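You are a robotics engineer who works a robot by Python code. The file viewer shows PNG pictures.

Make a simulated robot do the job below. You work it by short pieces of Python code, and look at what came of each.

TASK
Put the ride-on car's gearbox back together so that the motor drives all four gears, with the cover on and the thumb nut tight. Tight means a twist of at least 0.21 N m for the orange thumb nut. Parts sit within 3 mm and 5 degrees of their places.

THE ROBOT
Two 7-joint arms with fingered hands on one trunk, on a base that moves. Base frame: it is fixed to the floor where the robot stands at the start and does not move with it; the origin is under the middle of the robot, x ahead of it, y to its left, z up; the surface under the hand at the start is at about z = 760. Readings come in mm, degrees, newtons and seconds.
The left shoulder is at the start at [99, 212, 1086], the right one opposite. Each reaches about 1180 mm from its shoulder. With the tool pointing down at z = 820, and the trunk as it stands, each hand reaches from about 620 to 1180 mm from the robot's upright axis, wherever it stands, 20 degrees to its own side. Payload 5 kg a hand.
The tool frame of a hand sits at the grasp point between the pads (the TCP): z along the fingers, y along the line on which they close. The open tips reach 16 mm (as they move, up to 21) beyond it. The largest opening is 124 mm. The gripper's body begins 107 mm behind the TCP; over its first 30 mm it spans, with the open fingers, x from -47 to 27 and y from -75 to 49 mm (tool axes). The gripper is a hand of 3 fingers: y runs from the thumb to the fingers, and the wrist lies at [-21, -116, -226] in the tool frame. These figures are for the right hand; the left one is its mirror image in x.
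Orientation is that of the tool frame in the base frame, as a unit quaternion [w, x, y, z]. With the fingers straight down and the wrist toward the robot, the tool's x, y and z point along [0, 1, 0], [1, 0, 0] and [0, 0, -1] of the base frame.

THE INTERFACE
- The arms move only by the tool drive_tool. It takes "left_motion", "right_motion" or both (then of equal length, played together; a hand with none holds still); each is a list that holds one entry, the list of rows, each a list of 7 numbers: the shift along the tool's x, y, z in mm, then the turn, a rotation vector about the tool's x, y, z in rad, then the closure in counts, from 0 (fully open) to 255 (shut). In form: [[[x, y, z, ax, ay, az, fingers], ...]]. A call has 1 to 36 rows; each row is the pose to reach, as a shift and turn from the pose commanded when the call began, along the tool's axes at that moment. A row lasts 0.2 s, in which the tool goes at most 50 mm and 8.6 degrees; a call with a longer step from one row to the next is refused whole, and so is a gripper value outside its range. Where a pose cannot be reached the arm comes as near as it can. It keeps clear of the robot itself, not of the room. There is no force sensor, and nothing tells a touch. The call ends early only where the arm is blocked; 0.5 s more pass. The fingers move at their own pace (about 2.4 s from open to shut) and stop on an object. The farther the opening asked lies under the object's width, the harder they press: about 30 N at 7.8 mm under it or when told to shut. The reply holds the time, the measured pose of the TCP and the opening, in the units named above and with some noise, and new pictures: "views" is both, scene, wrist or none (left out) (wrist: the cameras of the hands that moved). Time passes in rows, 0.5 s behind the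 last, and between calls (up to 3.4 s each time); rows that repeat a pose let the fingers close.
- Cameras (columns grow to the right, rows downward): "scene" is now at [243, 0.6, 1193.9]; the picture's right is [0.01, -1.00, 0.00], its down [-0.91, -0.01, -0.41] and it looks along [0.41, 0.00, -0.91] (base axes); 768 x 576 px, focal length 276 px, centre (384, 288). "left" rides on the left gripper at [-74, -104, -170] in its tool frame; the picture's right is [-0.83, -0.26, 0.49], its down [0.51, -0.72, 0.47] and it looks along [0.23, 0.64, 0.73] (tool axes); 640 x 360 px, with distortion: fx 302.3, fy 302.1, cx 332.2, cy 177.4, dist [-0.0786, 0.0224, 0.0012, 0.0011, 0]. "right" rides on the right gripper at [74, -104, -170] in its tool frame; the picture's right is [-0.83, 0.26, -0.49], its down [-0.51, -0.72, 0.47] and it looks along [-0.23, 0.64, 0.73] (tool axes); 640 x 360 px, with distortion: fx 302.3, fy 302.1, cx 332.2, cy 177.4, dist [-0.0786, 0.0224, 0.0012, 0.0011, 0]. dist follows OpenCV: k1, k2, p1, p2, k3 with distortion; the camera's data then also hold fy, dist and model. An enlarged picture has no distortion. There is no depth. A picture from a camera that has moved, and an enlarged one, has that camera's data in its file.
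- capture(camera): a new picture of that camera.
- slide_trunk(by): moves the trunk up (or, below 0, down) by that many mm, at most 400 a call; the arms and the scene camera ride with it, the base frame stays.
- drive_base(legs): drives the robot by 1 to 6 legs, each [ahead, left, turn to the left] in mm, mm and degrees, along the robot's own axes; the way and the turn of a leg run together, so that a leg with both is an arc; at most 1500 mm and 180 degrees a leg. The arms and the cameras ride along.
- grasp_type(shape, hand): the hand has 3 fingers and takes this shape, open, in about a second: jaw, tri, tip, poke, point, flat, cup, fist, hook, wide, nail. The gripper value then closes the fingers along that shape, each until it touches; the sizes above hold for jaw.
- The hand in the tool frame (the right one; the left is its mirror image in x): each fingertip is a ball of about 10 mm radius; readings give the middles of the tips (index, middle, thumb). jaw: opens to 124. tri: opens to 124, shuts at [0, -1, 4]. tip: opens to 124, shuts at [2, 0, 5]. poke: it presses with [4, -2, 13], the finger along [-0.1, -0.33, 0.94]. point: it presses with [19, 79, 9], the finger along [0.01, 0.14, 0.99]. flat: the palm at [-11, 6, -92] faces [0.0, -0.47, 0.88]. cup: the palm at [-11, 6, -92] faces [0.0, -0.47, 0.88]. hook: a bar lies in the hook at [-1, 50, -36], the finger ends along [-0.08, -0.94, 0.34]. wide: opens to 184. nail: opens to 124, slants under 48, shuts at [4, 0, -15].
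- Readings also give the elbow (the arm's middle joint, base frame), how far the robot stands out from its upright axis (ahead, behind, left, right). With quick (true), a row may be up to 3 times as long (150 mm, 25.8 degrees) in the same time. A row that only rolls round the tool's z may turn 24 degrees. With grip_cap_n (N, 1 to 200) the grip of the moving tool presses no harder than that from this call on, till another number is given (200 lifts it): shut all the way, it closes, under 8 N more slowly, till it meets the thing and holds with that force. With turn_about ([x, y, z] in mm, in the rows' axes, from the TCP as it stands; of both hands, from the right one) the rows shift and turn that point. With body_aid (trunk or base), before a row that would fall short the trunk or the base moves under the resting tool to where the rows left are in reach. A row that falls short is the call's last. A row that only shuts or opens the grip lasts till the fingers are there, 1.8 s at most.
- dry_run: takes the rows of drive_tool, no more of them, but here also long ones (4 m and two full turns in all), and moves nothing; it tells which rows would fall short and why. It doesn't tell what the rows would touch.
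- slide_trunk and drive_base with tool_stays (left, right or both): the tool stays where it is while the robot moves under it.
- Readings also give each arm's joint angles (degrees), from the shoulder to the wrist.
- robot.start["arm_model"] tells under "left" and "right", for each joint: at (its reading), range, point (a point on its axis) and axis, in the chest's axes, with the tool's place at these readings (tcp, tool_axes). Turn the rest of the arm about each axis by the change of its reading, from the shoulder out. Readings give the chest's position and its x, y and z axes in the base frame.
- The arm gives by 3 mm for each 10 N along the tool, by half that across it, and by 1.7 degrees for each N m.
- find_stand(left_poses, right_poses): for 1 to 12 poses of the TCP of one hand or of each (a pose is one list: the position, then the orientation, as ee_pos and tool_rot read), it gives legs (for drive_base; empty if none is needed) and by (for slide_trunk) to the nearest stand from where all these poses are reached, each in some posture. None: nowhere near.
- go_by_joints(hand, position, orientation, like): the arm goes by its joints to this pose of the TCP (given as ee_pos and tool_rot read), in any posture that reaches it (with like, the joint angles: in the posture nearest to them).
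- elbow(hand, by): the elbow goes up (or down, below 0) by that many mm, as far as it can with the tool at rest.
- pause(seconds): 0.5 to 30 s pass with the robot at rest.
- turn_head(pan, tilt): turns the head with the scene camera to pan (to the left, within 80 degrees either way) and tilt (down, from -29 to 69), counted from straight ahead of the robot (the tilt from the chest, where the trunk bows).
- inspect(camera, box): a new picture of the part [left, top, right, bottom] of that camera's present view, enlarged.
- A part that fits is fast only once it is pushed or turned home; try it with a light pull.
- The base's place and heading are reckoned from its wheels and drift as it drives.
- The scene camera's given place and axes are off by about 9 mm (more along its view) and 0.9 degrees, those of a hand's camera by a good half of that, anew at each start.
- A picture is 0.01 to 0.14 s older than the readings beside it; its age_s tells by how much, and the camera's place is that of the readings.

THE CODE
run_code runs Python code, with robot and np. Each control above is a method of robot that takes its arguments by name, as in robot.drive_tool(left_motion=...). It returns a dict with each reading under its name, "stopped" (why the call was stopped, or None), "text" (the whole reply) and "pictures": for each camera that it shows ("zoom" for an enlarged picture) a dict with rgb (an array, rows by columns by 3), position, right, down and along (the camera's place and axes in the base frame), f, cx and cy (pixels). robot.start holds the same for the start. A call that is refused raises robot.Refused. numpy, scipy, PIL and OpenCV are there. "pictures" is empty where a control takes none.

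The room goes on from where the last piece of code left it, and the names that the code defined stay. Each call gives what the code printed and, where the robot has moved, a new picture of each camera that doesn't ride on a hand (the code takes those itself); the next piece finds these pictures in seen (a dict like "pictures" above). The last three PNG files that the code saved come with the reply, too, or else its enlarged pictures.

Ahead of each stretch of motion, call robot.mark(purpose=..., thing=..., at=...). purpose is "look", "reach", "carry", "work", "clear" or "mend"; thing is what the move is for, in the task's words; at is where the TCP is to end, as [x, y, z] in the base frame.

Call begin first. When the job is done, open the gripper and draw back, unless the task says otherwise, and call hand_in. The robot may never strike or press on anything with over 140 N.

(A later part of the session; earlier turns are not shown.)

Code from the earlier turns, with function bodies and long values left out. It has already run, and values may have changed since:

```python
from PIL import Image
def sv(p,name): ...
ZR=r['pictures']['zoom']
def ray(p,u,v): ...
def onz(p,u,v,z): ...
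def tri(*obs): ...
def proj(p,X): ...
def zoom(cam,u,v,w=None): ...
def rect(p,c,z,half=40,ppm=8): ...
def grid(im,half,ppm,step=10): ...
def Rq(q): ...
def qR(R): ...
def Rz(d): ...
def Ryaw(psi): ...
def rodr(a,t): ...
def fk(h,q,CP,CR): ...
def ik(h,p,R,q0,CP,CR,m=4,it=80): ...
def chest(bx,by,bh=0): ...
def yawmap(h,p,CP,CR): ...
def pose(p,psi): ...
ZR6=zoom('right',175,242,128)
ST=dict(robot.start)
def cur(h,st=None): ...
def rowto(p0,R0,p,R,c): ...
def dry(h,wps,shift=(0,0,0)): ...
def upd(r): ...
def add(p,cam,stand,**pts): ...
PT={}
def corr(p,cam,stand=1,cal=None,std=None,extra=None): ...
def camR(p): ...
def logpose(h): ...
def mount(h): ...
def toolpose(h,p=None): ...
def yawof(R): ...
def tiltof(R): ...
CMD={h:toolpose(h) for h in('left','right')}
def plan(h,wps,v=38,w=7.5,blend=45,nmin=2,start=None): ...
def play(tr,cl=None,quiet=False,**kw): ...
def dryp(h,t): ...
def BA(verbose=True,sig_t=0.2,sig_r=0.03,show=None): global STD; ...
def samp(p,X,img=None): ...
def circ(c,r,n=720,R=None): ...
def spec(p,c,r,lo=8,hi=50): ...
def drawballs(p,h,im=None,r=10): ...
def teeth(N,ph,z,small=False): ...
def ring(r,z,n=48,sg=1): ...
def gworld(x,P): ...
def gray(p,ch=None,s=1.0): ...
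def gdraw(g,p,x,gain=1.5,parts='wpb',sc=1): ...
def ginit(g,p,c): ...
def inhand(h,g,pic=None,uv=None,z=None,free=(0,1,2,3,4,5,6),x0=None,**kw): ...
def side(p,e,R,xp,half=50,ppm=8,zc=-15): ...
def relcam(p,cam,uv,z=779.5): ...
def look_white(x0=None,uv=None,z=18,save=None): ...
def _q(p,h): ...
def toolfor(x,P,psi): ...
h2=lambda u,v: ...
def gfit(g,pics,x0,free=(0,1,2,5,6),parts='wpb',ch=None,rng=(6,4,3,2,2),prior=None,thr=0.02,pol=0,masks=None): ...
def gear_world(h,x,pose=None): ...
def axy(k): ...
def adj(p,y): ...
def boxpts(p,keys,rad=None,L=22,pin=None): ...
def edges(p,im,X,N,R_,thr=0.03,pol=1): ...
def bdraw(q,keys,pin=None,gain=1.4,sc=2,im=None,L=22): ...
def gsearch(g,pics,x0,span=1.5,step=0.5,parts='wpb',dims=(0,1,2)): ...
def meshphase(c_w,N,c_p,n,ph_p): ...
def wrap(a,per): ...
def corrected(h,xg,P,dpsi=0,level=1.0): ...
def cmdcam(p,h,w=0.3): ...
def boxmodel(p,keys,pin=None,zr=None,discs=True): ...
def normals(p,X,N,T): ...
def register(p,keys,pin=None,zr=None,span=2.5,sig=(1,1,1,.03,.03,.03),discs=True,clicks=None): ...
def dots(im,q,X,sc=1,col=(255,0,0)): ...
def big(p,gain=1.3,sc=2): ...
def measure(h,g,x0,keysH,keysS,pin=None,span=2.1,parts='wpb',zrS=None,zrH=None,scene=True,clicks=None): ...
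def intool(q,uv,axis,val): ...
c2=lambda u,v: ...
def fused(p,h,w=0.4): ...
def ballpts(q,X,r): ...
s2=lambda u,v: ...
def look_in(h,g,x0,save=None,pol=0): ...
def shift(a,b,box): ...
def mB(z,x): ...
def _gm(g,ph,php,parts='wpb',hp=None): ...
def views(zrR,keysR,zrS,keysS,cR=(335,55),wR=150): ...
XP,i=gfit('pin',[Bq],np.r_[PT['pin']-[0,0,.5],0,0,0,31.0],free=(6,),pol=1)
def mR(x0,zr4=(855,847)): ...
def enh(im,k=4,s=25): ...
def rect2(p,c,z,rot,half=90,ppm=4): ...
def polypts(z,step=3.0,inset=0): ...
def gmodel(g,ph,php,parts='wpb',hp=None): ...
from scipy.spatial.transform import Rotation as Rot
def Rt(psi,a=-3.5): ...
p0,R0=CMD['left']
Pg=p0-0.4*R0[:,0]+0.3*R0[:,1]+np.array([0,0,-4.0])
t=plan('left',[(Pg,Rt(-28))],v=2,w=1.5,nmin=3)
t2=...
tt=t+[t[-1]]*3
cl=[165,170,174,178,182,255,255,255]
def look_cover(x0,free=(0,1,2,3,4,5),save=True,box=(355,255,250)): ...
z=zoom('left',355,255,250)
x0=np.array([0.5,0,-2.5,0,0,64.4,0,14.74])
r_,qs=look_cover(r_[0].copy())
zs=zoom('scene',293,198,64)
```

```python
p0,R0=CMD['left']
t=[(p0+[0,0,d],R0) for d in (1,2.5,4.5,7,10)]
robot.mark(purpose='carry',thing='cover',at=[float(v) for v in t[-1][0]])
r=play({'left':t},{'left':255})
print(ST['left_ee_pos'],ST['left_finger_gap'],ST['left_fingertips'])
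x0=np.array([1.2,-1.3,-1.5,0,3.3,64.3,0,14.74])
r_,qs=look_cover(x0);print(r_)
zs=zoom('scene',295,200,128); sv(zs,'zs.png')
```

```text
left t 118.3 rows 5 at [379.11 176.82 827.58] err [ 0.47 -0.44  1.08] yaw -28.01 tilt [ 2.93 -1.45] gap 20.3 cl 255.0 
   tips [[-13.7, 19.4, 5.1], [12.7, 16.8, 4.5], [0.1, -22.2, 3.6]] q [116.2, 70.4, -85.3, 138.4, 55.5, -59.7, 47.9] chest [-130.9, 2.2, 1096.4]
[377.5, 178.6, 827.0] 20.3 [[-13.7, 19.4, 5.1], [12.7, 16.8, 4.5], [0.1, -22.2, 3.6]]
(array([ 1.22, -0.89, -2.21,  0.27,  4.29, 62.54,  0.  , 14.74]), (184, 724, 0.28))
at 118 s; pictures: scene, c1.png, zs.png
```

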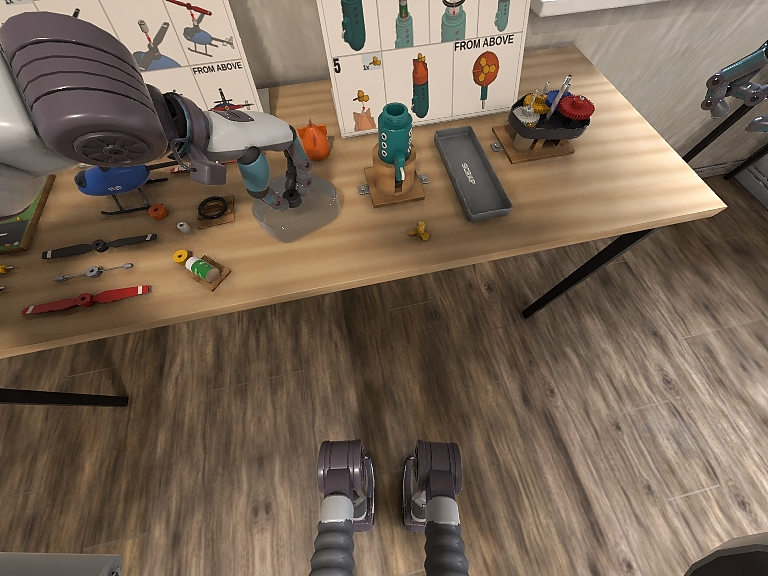

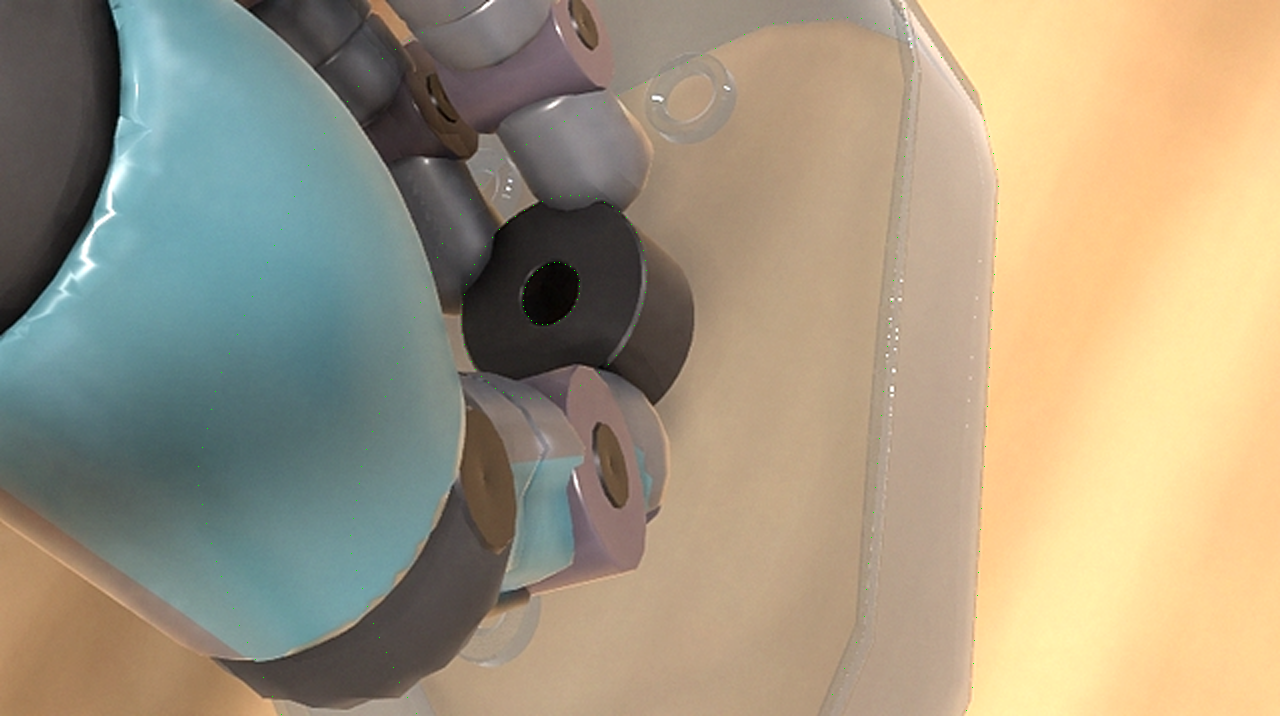

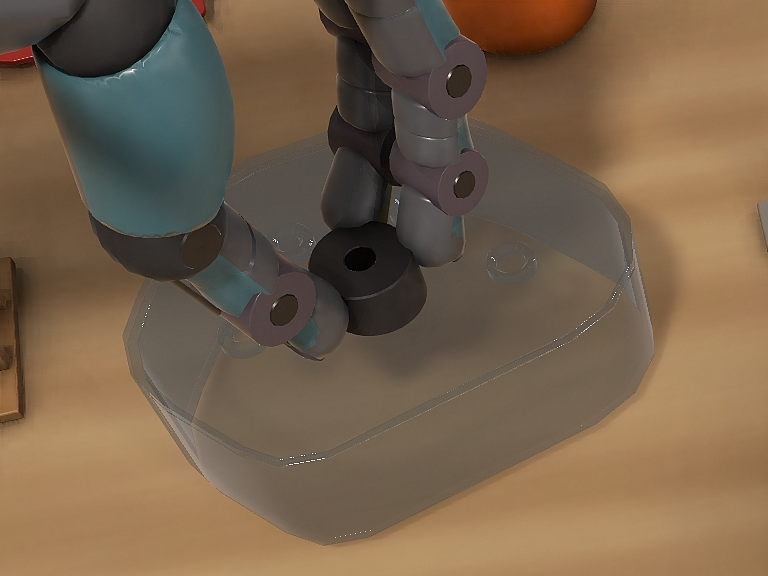

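```python
XH1=r_[0].copy()
p0,R0=CMD['left']
t=[(p0+[0,0,d],R0) for d in (2,5,9,12,14)]
r=play({'left':t},{'left':255})
print(ST['left_ee_pos'],ST['left_finger_gap'],ST['left_fingertips'])
r_,qs=look_cover(XH1.copy());print(XH1,r_)
```

```text
left t 119.6 rows 5 at [379.42 178.7  840.26] err [ 0.78  1.44 -0.24] yaw -27.96 tilt [ 2.91 -1.36] gap 20.3 cl 255.0 
   tips [[-13.7, 19.4, 5.1], [12.7, 16.8, 4.5], [-0.3, -20.8, 3.1]] q [117.2, 70.5, -84.3, 138.5, 57.5, -60.5, 47.2] chest [-131.0, 2.2, 1096.4]
[378.6, 179.0, 840.7] 20.3 [[-13.7, 19.4, 5.1], [12.7, 16.8, 4.5], [-0.3, -20.8, 3.1]]
[ 1.22 -0.89 -2.21  0.27  4.29 62.54  0.   14.74] (array([ 1.5 , -0.96, -2.44,  0.21,  4.45, 63.15,  0.  , 14.74]), (182, 724, 0.27))
at 120 s; pictures: scene, c1.png
```

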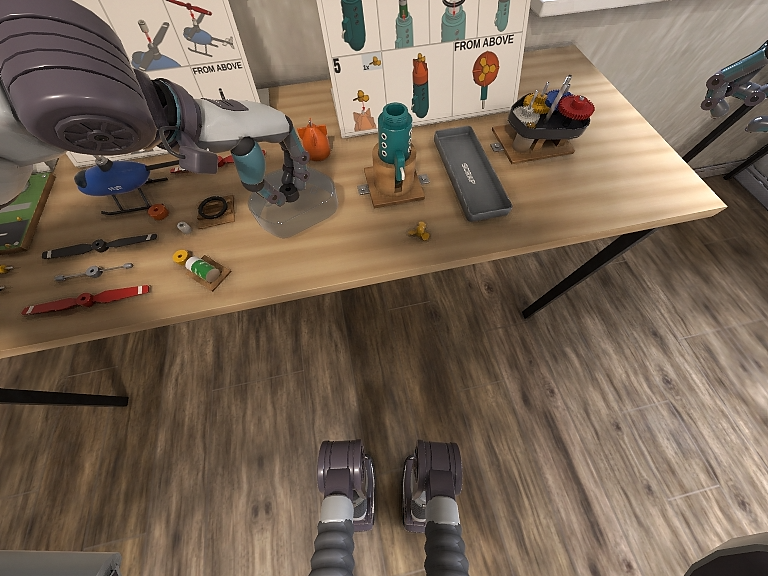

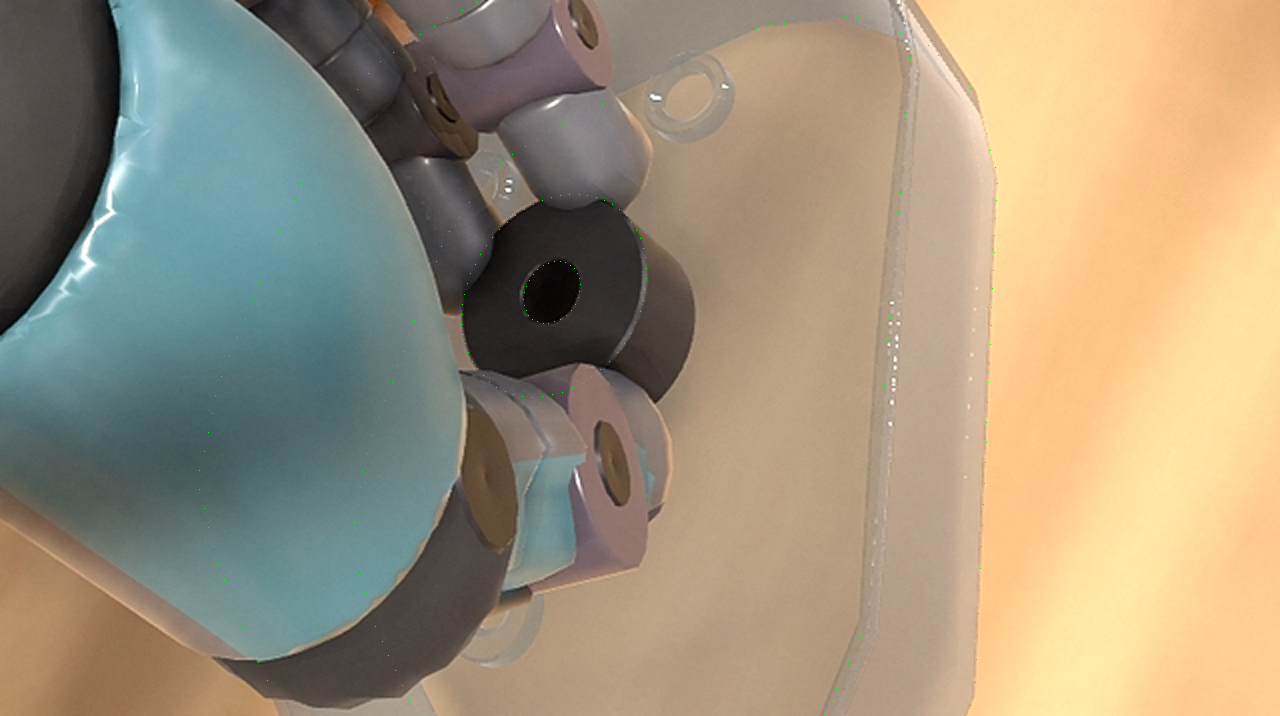

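```python
XH2=r_[0].copy()
za=zoom('left',345,248,110)
r=robot.pause(seconds=1.5);upd(r)
zb=zoom('left',345,248,110)
def fitk(z,x0):
    return gfit('cover',[_q(z,'left')],x0.copy(),free=(0,1),parts='p',thr=0.008)
print(fitk(za,XH2),fitk(zb,XH2))
r_,qs=look_cover(XH2.copy(),save=False);print(r_)
a=big(za,2.0,1);b=big(zb,2.0,1)
a=np.array(a);b=np.array(b)
Image.fromarray(np.vstack([np.hstack([a,b]),np.hstack([np.clip(128+3*(a.astype(int)-b),0,255).astype(np.uint8)]*2)])).save('d.png')
print(ST['left_finger_gap'],ST['left_fingertips'])
```

```text
(array([ 1.45, -0.97, -2.44,  0.21,  4.45, 63.15,  0.  , 14.74]), (43, 90, 0.53)) (array([ 1.46, -0.97, -2.44,  0.21,  4.45, 63.15,  0.  , 14.74]), (42, 90, 0.47))
(array([ 1.46, -0.99, -2.37,  0.24,  4.46, 63.16,  0.  , 14.74]), (189, 724, 0.28))
20.3 [[-13.7, 19.4, 5.1], [12.7, 16.8, 4.5], [-0.3, -20.8, 3.1]]
at 121 s; pictures: scene, d.png
```

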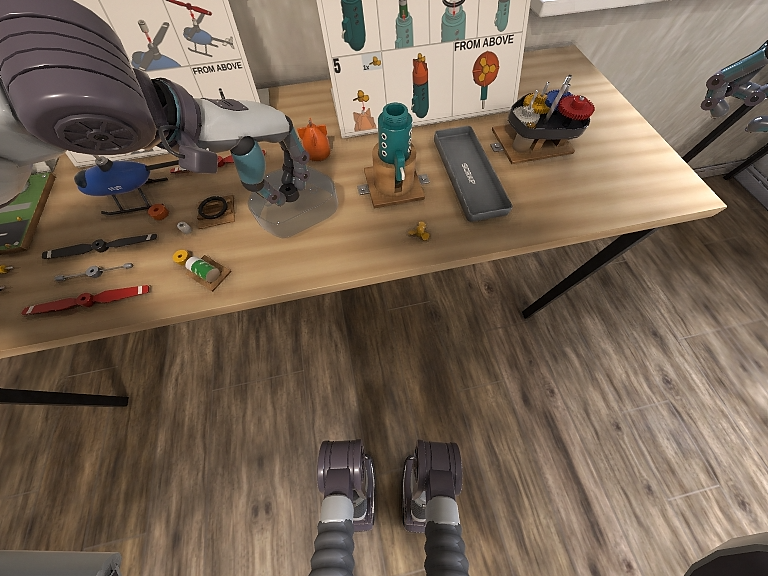

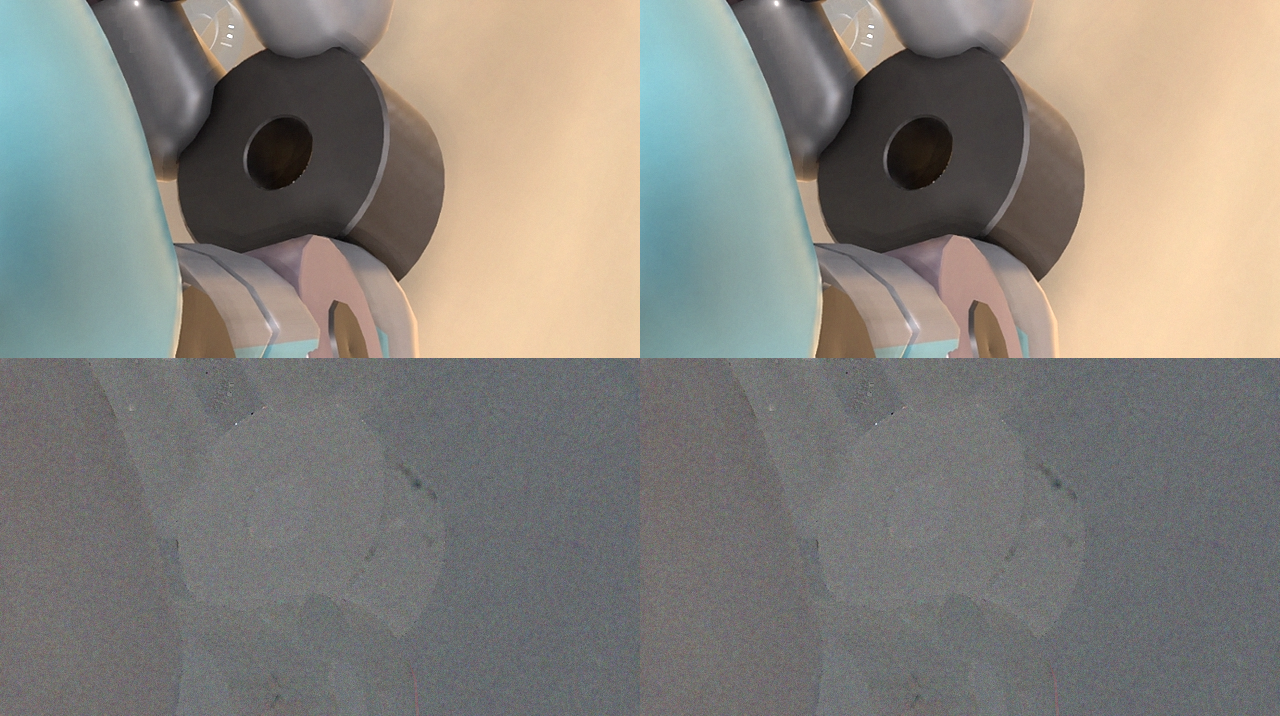

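```python
XH=r_[0].copy()
print(gear_world('left',XH))
print(gear_world('left',XH,pose=CMD['left']))
from scipy.optimize import least_squares
def posefor(h,xh,target,guess):
    # target: cx,cy,z,tx,ty,rot
    def f(v):
        R=Rot.from_rotvec(np.radians(v[3:])).as_matrix()@guess[1]
        xw=gear_world(h,xh,pose=(guess[0]+v[:3],R))
        d=np.array(xw[:6])-np.array(target); d[5]=wrap(d[5]); return d
    s=least_squares(f,np.zeros(6),diff_step=None,x_scale=1.0)
    v=s.x
    return guess[0]+v[:3],Rot.from_rotvec(np.radians(v[3:])).as_matrix()@guess[1]
S=axy('stud')
Ph,Rh=posefor('left',XH,[S[0],S[1],968,0,0,0.15],(np.array([583,-313,970.]),Rt(-63)))
print(Ph,yawof(Rh),tiltof(Rh))
p0,R0=CMD['left']
Rm=Rot.from_rotvec(0.5*Rot.from_matrix(Rh@R0.T).as_rotvec()).as_matrix()@R0
tC=plan('left',[(p0+[0,-5,100],R0),(np.array([420,70,1003.]),Rot.from_rotvec(0.25*Rot.from_matrix(Rh@R0.T).as_rotvec()).as_matrix()@R0),(np.array([510,-140,1003.]),Rot.from_rotvec(0.7*Rot.from_matrix(Rh@R0.T).as_rotvec()).as_matrix()@R0),(Ph+[-8,18,14],Rh),(Ph,Rh)],v=26,w=5,blend=60)
print(len(tC));print(np.round([a[0] for a in tC],0))
dryp('left',tC)
```

```text
[379.59 175.64 838.22   0.66   0.73  35.17 -27.99  14.74]
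[379.59 175.64 838.22   0.66   0.73  35.17 -27.99  14.74]
Traceback (most recent call last):
  File "code104", line 15, in <module>
    Ph,Rh=posefor('left',XH,[S[0],S[1],968,0,0,0.15],(np.array([583,-313,970.]),Rt(-63)))
          ~~~~~~~^^^^^^^^^^^^^^^^^^^^^^^^^^^^^^^^^^^^^^^^^^^^^^^^^^^^^^^^^^^^^^^^^^^^^^^^
  File "code104", line 11, in posefor
    s=least_squares(f,np.zeros(6),diff_step=None,x_scale=1.0)
  File "code104", line 10, in f
    d=np.array(xw[:6])-np.array(target); d[5]=wrap(d[5]); return d
                                              ~~~~^^^^^^
TypeError: wrap() missing 1 required positional argument: 'per'
at 121 s; pictures: none, as the robot has not moved
```

```python
def posefor(h,xh,target,guess):
    def f(v):
        R=Rot.from_rotvec(np.radians(v[3:])).as_matrix()@guess[1]
        xw=gear_world(h,xh,pose=(guess[0]+v[:3],R))
        d=np.array(xw[:6])-np.array(target); d[5]=(d[5]+180)%360-180; return d
    s=least_squares(f,np.zeros(6))
    v=s.x
    return guess[0]+v[:3],Rot.from_rotvec(np.radians(v[3:])).as_matrix()@guess[1]
S=axy('stud')
Ph,Rh=posefor('left',XH,[S[0],S[1],968,0,0,0.15],(np.array([583,-313,970.]),Rt(-63)))
print(Ph,yawof(Rh),tiltof(Rh))
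p0,R0=CMD['left']
def Rint(Ra,Rb,s): return Rot.from_rotvec(s*Rot.from_matrix(Rb@Ra.T).as_rotvec()).as_matrix()@Ra
tC=plan('left',[(p0+[0,-5,100],R0),(np.array([420,70,1003.]),Rint(R0,Rh,.25)),(np.array([510,-140,1003.]),Rint(R0,Rh,.7)),(Ph+[-8,18,14],Rh),(Ph,Rh)],v=26,w=5,blend=60)
print(len(tC));print(np.round([a[0] for a in tC],0))
dryp('left',tC)
```

```text
[ 583.92 -311.17  970.25] -63.00232177504285 [ 1.81 -4.08]
27
[[ 379.  177.  849.]
 [ 379.  176.  866.]
 [ 379.  175.  892.]
 [ 380.  171.  916.]
 [ 383.  161.  937.]
 [ 389.  147.  954.]
 [ 397.  128.  968.]
 [ 405.  107.  980.]
 [ 414.   85.  990.]
 [ 423.   63.  997.]
 [ 433.   40. 1001.]
 [ 443.   17. 1003.]
 [ 453.   -7. 1003.]
 [ 463.  -31. 1003.]
 [ 473.  -55. 1003.]
 [ 484.  -78. 1003.]
 [ 494. -102. 1003.]
 [ 504. -126. 1002.]
 [ 514. -150. 1001.]
 [ 524. -173.  999.]
 [ 535. -197.  996.]
 [ 545. -221.  993.]
 [ 555. -244.  990.]
 [ 565. -268.  987.]
 [ 575. -291.  983.]
 [ 581. -305.  975.]
 [ 584. -311.  970.]]
dry 27 every row is in reach
at 121 s; pictures: scene
```

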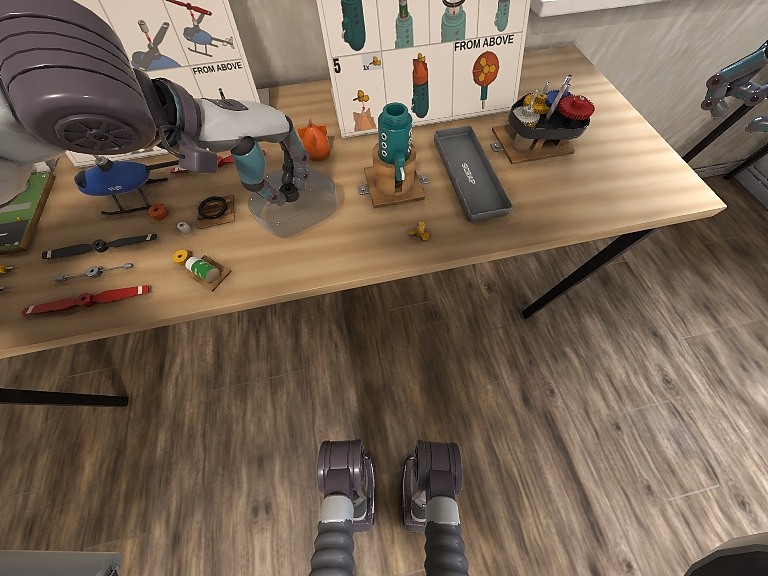

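```python
Pe=Ph+[0,0,-41]
tC=plan('left',[(p0+[0,-5,100],R0),(np.array([420,70,1003.]),Rint(R0,Rh,.25)),(np.array([510,-140,1003.]),Rint(R0,Rh,.7)),(Ph+[-3,7,22],Rh),(Ph+[0,0,-10],Rh),(Pe,Rh)],v=25,w=5,blend=36)
# soften start and end
tC=[(p0+[0,0,3],R0)]+tC
print(len(tC));print(np.round([a[0] for a in tC[-10:]],0))
if len(tC)<=36 and dryp('left',tC):
    robot.mark(purpose='carry',thing='cover',at=[float(v) for v in Pe])
    r=play({'left':tC},{'left':255})
    r_,qs=look_cover(XH.copy());print(XH,r_)
    zr=zoom('right',335,55,150);sv(zr,'zr.png')
    zs=zoom('scene',560,95,128);sv(zs,'zs.png')
```

```text
31
[[ 527. -180. 1000.]
 [ 537. -203.  999.]
 [ 547. -226.  997.]
 [ 557. -248.  996.]
 [ 567. -271.  994.]
 [ 576. -294.  992.]
 [ 582. -307.  979.]
 [ 584. -311.  954.]
 [ 584. -311.  938.]
 [ 584. -311.  929.]]
dry 31 every row is in reach
left t 127.9 rows 31 at [ 585.35 -309.69  928.5 ] err [ 1.43  1.48 -0.75] yaw -63.17 tilt [ 1.66 -3.95] gap 20.3 cl 255.0 
   tips [[-12.1, 20.1, 3.6], [11.8, 17.6, 5.1], [-0.5, -22.2, 2.4]] q [125.2, 4.9, -81.6, 75.6, 81.7, -56.9, 8.7] chest [-131.9, 0.6, 1099.7]
[ 1.46 -0.99 -2.37  0.24  4.46 63.16  0.   14.74] (array([ 0.92, -0.85, -1.51, -2.98,  4.  , 62.74,  0.  , 14.74]), (166, 724, 0.33))
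at 128 s; pictures: scene, c1.png, zr.png, zs.png
```

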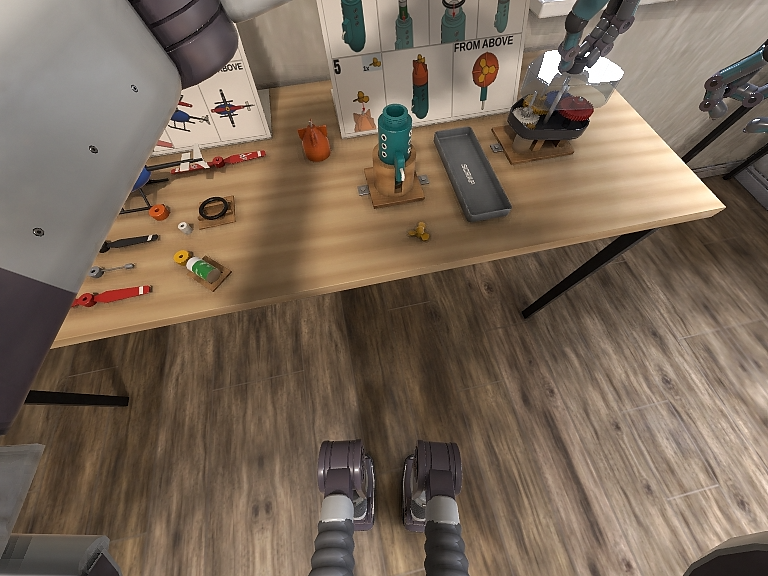

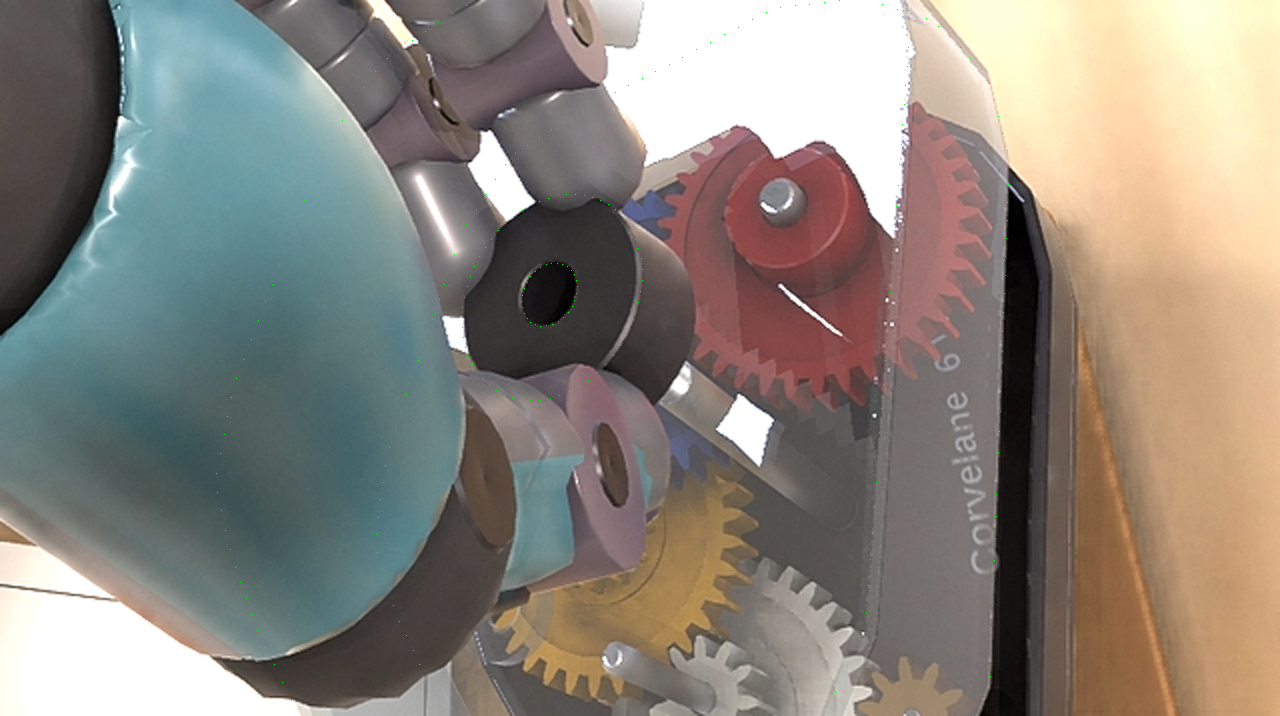

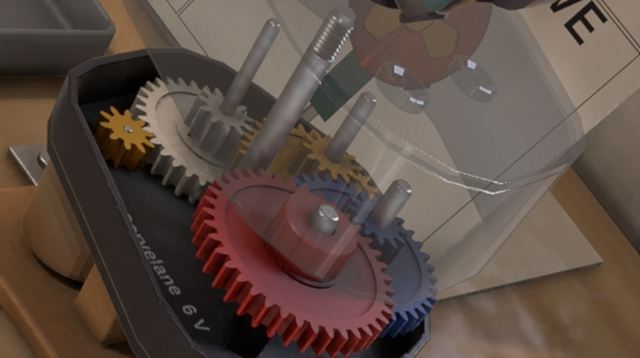

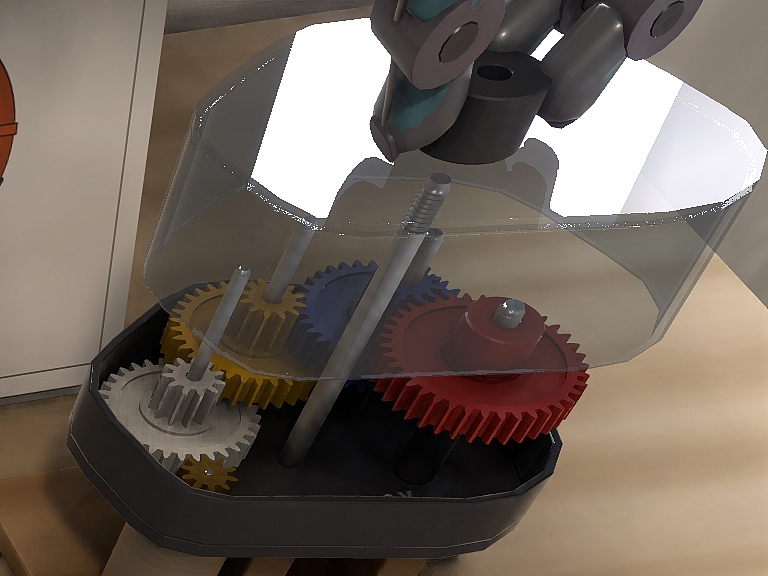

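```python
import dis,io
def short(f):
    out=[]
    for ins in dis.get_instructions(f):
        if ins.opname.startswith(('LOAD_','STORE_','CALL','BINARY','COMPARE','RETURN')):
            out.append(f"{ins.opname.split('_')[0][0]}:{ins.argrepr}")
    return ' '.join(out)
print(short(views));print();print(short(register)[:5000])
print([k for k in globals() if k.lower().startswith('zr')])
print(PT)
```

```text
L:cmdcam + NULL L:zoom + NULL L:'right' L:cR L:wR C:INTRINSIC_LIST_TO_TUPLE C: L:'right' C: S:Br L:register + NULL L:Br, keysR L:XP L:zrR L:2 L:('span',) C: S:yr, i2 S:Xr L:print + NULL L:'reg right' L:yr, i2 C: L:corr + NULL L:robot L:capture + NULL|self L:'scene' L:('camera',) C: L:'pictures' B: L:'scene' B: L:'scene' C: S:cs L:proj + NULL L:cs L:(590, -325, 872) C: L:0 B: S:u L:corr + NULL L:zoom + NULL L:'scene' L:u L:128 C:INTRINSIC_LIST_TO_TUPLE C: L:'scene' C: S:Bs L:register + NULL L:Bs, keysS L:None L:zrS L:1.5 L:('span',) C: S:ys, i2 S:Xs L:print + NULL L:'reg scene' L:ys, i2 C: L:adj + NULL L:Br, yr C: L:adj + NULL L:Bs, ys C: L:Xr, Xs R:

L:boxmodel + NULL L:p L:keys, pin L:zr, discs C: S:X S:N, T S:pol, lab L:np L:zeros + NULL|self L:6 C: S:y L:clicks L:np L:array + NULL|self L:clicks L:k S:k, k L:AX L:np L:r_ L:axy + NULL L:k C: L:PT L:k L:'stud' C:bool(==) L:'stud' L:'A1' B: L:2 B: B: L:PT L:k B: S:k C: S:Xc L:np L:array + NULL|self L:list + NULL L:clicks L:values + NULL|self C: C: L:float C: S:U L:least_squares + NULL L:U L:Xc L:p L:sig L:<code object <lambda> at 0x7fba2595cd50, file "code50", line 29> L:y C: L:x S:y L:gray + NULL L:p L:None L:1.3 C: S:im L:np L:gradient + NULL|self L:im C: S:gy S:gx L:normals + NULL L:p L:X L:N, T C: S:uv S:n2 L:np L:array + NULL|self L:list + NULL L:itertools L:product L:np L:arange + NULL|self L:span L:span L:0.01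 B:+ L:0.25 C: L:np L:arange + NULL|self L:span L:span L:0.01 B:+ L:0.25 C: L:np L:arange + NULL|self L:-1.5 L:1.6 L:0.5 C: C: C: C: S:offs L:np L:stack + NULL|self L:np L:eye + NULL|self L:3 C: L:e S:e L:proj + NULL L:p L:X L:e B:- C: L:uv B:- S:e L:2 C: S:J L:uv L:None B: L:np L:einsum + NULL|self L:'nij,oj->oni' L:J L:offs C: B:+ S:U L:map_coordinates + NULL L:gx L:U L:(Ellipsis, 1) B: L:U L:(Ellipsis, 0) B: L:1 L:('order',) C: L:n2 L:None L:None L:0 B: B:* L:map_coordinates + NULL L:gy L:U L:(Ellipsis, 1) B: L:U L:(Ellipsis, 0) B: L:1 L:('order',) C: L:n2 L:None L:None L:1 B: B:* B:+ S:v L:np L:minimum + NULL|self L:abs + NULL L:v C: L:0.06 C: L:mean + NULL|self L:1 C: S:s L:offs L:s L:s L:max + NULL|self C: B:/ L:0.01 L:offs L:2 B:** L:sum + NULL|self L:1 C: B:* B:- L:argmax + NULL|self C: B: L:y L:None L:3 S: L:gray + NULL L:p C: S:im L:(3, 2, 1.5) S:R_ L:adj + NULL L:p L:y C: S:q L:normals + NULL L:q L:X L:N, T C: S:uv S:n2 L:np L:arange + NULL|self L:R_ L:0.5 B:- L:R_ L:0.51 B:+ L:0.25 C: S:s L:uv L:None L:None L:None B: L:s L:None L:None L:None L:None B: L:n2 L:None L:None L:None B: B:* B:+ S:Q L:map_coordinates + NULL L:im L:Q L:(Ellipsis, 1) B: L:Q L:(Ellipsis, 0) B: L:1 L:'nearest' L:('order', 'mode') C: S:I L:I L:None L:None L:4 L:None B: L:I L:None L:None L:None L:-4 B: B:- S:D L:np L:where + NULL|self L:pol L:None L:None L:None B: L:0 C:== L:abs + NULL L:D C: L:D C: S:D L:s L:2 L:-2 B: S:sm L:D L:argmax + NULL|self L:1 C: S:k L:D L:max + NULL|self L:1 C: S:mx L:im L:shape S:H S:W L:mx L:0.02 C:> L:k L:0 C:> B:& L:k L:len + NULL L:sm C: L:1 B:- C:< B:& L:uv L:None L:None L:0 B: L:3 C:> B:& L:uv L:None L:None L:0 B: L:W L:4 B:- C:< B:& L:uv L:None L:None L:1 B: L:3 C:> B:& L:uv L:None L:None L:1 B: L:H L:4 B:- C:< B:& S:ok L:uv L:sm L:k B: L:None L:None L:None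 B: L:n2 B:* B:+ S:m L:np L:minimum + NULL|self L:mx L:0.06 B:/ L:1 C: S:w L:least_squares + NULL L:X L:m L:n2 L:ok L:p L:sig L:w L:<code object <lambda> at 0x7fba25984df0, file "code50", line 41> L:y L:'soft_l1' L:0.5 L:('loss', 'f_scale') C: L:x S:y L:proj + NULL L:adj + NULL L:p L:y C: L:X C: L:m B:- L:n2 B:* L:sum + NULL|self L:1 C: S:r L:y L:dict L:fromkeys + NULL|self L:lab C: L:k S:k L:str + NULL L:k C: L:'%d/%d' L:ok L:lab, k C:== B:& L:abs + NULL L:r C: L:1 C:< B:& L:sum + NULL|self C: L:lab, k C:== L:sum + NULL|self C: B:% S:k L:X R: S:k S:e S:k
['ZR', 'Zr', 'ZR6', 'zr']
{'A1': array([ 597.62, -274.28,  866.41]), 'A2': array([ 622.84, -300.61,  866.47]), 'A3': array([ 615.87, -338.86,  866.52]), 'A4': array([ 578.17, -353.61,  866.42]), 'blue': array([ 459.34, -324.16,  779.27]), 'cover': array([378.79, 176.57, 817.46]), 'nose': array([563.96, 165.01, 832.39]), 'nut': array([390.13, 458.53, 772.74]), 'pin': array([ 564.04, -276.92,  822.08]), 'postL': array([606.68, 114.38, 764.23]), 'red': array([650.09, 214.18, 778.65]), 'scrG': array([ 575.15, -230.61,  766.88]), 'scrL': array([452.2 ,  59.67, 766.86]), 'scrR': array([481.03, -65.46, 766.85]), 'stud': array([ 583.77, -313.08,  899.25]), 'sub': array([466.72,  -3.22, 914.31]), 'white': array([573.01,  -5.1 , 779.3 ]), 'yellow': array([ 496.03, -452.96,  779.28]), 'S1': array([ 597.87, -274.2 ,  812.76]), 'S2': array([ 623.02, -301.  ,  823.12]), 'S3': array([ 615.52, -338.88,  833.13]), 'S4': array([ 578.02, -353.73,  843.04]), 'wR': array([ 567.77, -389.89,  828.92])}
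at 128 s; pictures: none, as the robot has not moved
```

```python
print(short(boxmodel)[:3500]);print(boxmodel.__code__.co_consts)
print(ZR if not isinstance(ZR,dict) or 'rgb' not in ZR else 'pic', type(ZR6), (ZR6 if not isinstance(ZR6,dict) or 'rgb' not in ZR6 else 'pic'))
```

```text
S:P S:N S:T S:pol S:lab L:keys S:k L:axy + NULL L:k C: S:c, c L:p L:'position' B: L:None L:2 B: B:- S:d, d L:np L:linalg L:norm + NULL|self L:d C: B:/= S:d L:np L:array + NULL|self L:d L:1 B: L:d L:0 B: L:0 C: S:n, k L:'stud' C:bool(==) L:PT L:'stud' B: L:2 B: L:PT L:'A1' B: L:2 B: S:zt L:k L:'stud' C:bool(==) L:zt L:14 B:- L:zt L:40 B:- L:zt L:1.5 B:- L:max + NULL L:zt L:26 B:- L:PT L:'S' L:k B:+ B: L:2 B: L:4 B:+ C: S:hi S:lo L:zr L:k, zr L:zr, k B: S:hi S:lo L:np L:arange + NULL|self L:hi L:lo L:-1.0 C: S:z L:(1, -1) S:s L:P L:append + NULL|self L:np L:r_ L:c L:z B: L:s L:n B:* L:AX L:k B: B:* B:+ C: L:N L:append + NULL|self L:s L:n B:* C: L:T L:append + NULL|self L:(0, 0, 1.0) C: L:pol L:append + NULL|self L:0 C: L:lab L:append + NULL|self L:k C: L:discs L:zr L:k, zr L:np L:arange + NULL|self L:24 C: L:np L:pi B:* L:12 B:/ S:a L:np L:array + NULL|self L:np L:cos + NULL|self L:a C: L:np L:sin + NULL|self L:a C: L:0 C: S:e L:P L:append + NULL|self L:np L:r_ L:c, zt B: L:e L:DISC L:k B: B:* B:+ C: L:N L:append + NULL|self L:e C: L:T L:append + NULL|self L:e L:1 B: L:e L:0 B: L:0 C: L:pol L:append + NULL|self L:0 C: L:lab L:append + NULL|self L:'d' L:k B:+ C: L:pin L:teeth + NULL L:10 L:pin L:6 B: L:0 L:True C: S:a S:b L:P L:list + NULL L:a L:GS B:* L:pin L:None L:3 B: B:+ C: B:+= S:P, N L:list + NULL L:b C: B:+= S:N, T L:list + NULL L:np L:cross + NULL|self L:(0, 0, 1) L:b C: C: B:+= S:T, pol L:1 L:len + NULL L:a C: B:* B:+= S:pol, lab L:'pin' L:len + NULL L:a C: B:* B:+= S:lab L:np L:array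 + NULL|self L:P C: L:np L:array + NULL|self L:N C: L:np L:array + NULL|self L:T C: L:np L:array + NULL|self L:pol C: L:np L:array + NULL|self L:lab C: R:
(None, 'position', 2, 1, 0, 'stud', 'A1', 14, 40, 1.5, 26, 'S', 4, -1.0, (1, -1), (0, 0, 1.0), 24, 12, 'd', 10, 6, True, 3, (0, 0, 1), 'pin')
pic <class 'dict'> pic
at 128 s; pictures: none, as the robot has not moved
```

```python
def cviews(zS=(885,840),zL=(880,845),left=True):
    Br=cmdcam(zoom('right',345,58,200),'right')
    yr,i2,Xr=register(Br,['1','2','3','4','stud'],XP,{'stud':(min(886,zS[0]),858)},span=2)
    print('R',yr,i2)
    Bs=corr(zoom('scene',567,100,140),'scene')
    ys,i2,Xs=register(Bs,['1','3','4','stud'],None,{'stud':zS,'3':(865,861)},span=1.5)
    print('S',ys,i2)
    out=[adj(Br,yr),adj(Bs,ys)];XX=[Xr,Xs]
    if left:
        Bl=cmdcam(zoom('left',385,262,320),'left')
        yl,i2,Xl=register(Bl,['1','4','stud'],XP,{'stud':zL},span=2.5)
        print('L',yl,i2)
        out.append(adj(Bl,yl));XX.append(Xl)
    return out,XX
qs3,XX=cviews()
xw=gear_world('left',r_[0]);print(xw)
xw[6]=0
for pics,n in [(qs3[:1],'R'),(qs3[1:2],'S'),(qs3[2:],'L'),(qs3[:2],'RS'),(qs3,'all')]:
    rr=gfit('cover',pics,xw.copy(),free=(0,1,2,3,4,5),parts='wpb',thr=0.008);print(n,rr)
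XW=rr[0]
for q,X,n in zip(qs3,XX,'rsl'):
    im=gdraw('cover',q,XW,1.6,'wpb',2); im=dots(im,q,X,2) ; 
    Image.fromarray(im).save('v%s.png'%n) if isinstance(im,np.ndarray) else im.save('v%s.png'%n)
```

```text
R [ 0.16 -0.76 -0.68 -0.   -0.    0.  ] {'1': '49/50', 'd1': '11/24', '2': '46/50', 'd2': '11/24', '3': '37/50', 'd3': '13/24', '4': '6/36', 'd4': '19/24', 'stud': '43/54', 'pin': '92/120'}
S [-0.29  0.23 -0.35 -0.    0.    0.  ] {'1': '50/50', 'd1': '11/24', '3': '4/8', '4': '9/36', 'd4': '15/24', 'stud': '83/90'}
L [-1.31  0.76 -0.77  0.   -0.   -0.  ] {'1': '30/50', 'd1': '5/24', '4': '10/36', 'd4': '15/24', 'stud': '54/70', 'pin': '108/120'}
[ 583.63 -312.48  927.82   -1.86    2.65   -0.39  -63.14   14.74]
R (array([ 582.25, -313.97,  926.9 ,   -1.82,    4.37,    1.34,    0.  ,   14.74]), (115, 362, 0.31))
S (array([ 580.06, -309.54,  928.3 ,   -2.85,    1.16,   -0.9 ,    0.  ,   14.74]), (119, 362, 0.43))
L (array([ 582.39, -311.31,  926.58,   -2.12,    3.13,   -0.56,    0.  ,   14.74]), (138, 362, 0.29))
RS (array([ 583.14, -312.01,  925.92,   -2.32,    3.03,   -0.24,    0.  ,   14.74]), (258, 724, 0.35))
all (array([ 582.57, -311.5 ,  926.27,   -2.33,    3.29,   -0.53,    0.  ,   14.74]), (394, 1086, 0.37))
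at 128 s; pictures: vr.png, vs.png, vl.png
```

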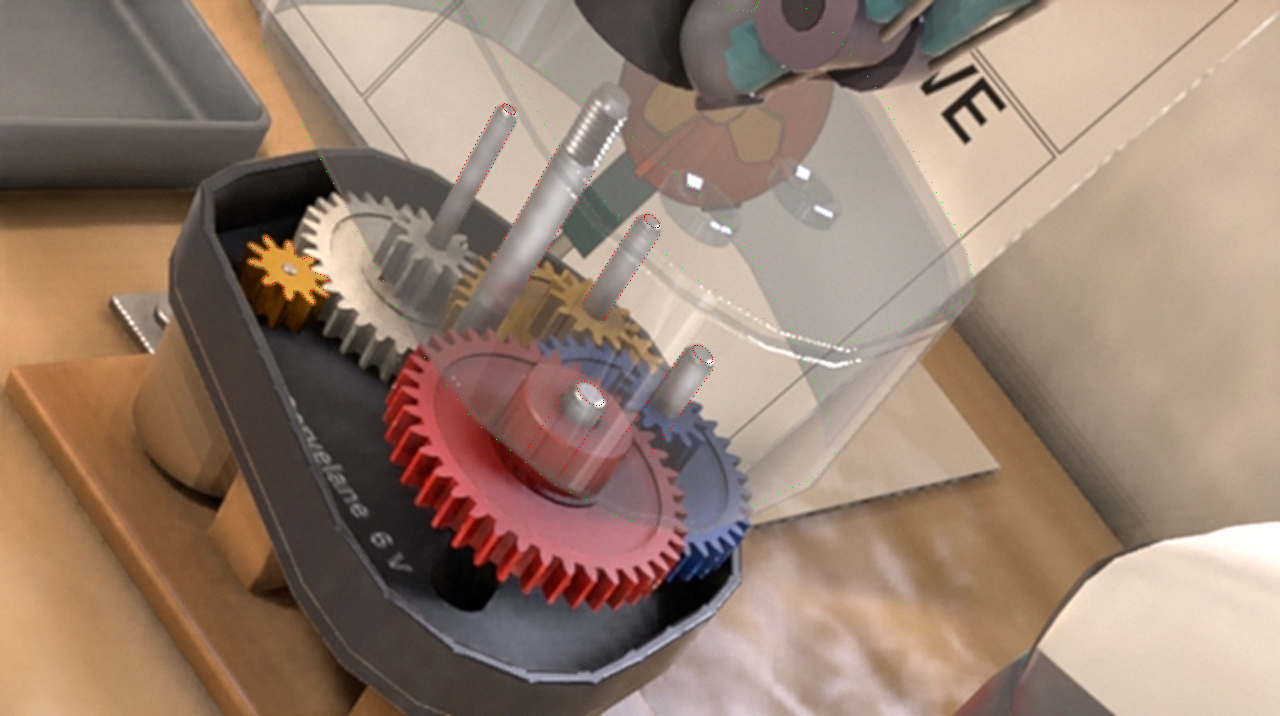

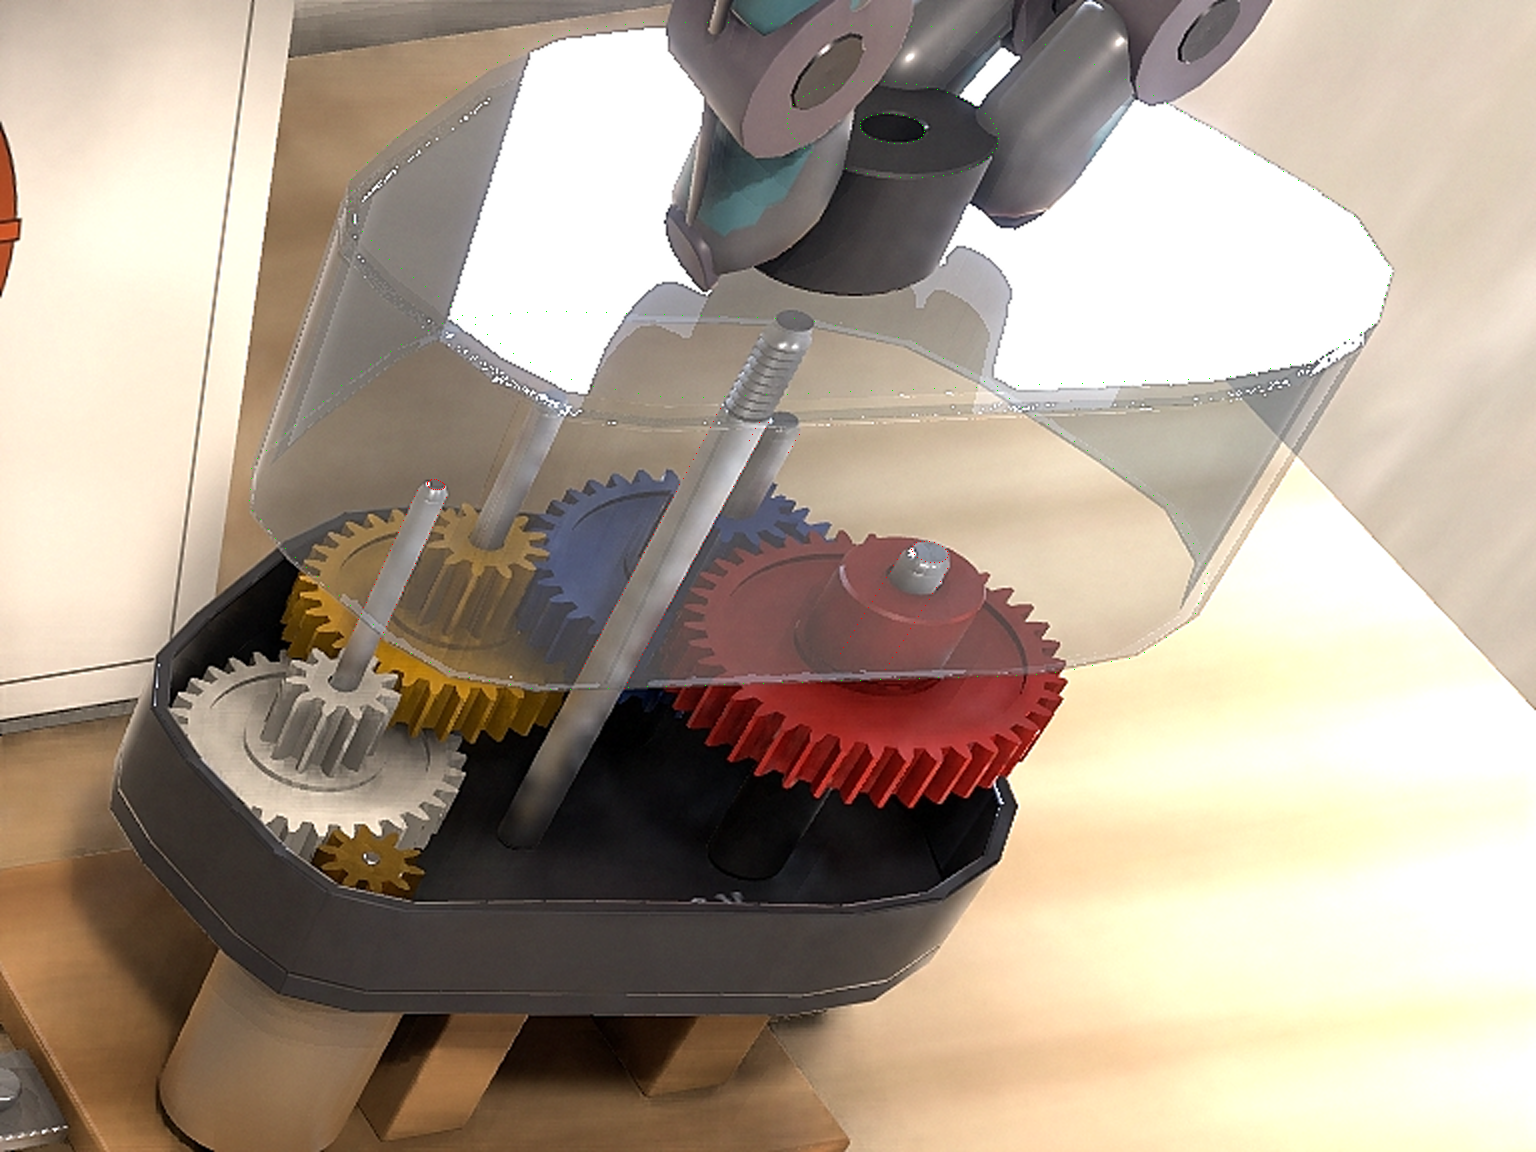

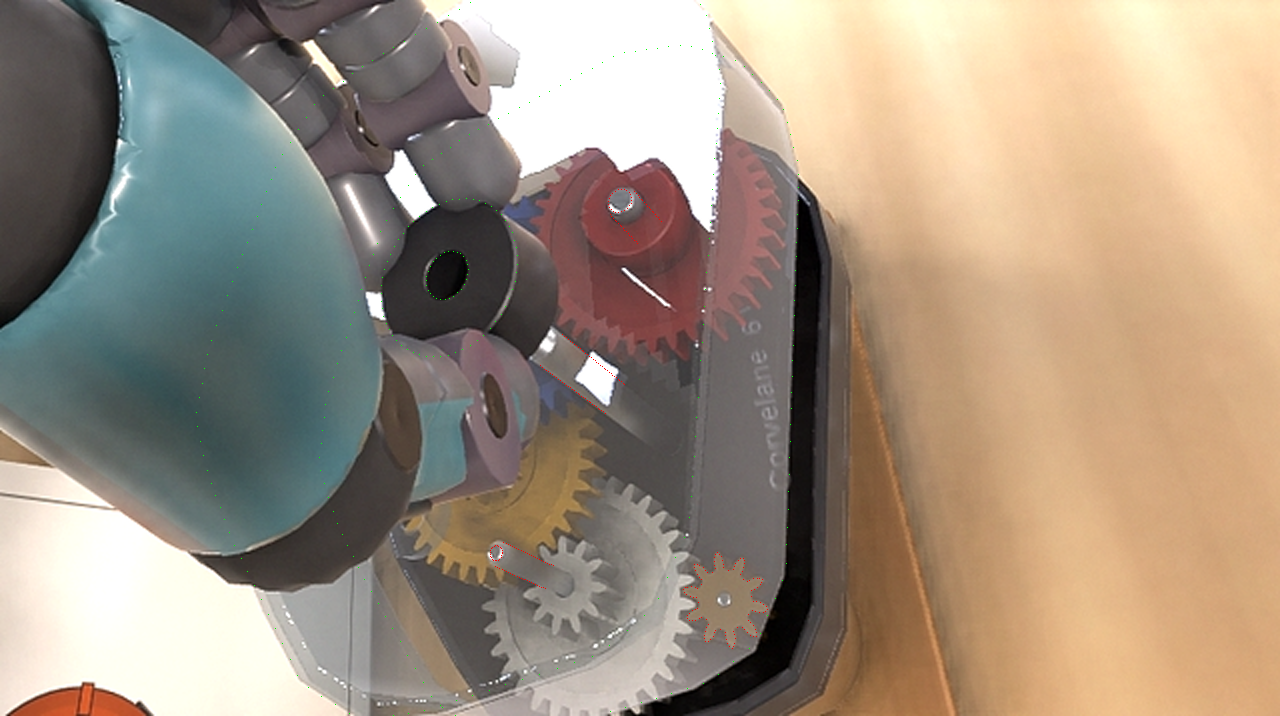

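```python
x=XW.copy()
for i in range(3):
    rr=gfit('cover',qs3,x.copy(),free=(0,1,2,3,4,5),parts='wpb',thr=0.008,rng=(3,2,2,1.5));x=rr[0];print(rr)
for d in ([1,1,0,1,1,1],[-1,-1,0,-1,-1,-1],[1,-1,1,1,-1,0],[0,0,0,2,-2,0]):
    x2=x.copy();x2[:6]+=d
    rr=gfit('cover',qs3,x2,free=(0,1,2,3,4,5),parts='wpb',thr=0.008);print(rr)
def bigdots(q,x,gain,sc=2):
    a=np.array(big(q,gain,sc)).astype(int); b=np.array(gdraw('cover',q,x,gain,'wpb',sc)).astype(int)
    m=(b[...,1]>200)&(b[...,0]<60)&(b[...,2]<60)
    import scipy.ndimage as ndi
    m=ndi.binary_dilation(m,np.ones((2,2)))
    b[m]=(0,255,0); return b.astype(np.uint8)
for q,n in zip(qs3,'rsl'):
    Image.fromarray(bigdots(q,x,1.3 if n=='s' else 1.6)).save('v%s.png'%n)
XW=x
```

```text
(array([ 582.66, -311.56,  926.2 ,   -2.42,    3.44,   -0.53,    0.  ,   14.74]), (381, 1086, 0.29))
(array([ 582.68, -311.57,  926.19,   -2.42,    3.5 ,   -0.54,    0.  ,   14.74]), (378, 1086, 0.29))
(array([ 582.73, -311.61,  926.17,   -2.42,    3.65,   -0.48,    0.  ,   14.74]), (355, 1086, 0.35))
(array([ 582.88, -311.74,  926.1 ,   -2.22,    3.98,   -0.25,    0.  ,   14.74]), (388, 1086, 0.46))
(array([ 582.92, -311.72,  926.03,   -2.39,    3.89,   -0.43,    0.  ,   14.74]), (369, 1086, 0.46))
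(array([ 582.67, -311.56,  926.22,   -2.39,    3.47,   -0.52,    0.  ,   14.74]), (377, 1086, 0.41))
(array([ 582.68, -311.61,  926.19,   -2.  ,    3.42,   -0.3 ,    0.  ,   14.74]), (365, 1086, 0.43))
at 128 s; pictures: vr.png, vs.png, vl.png
```

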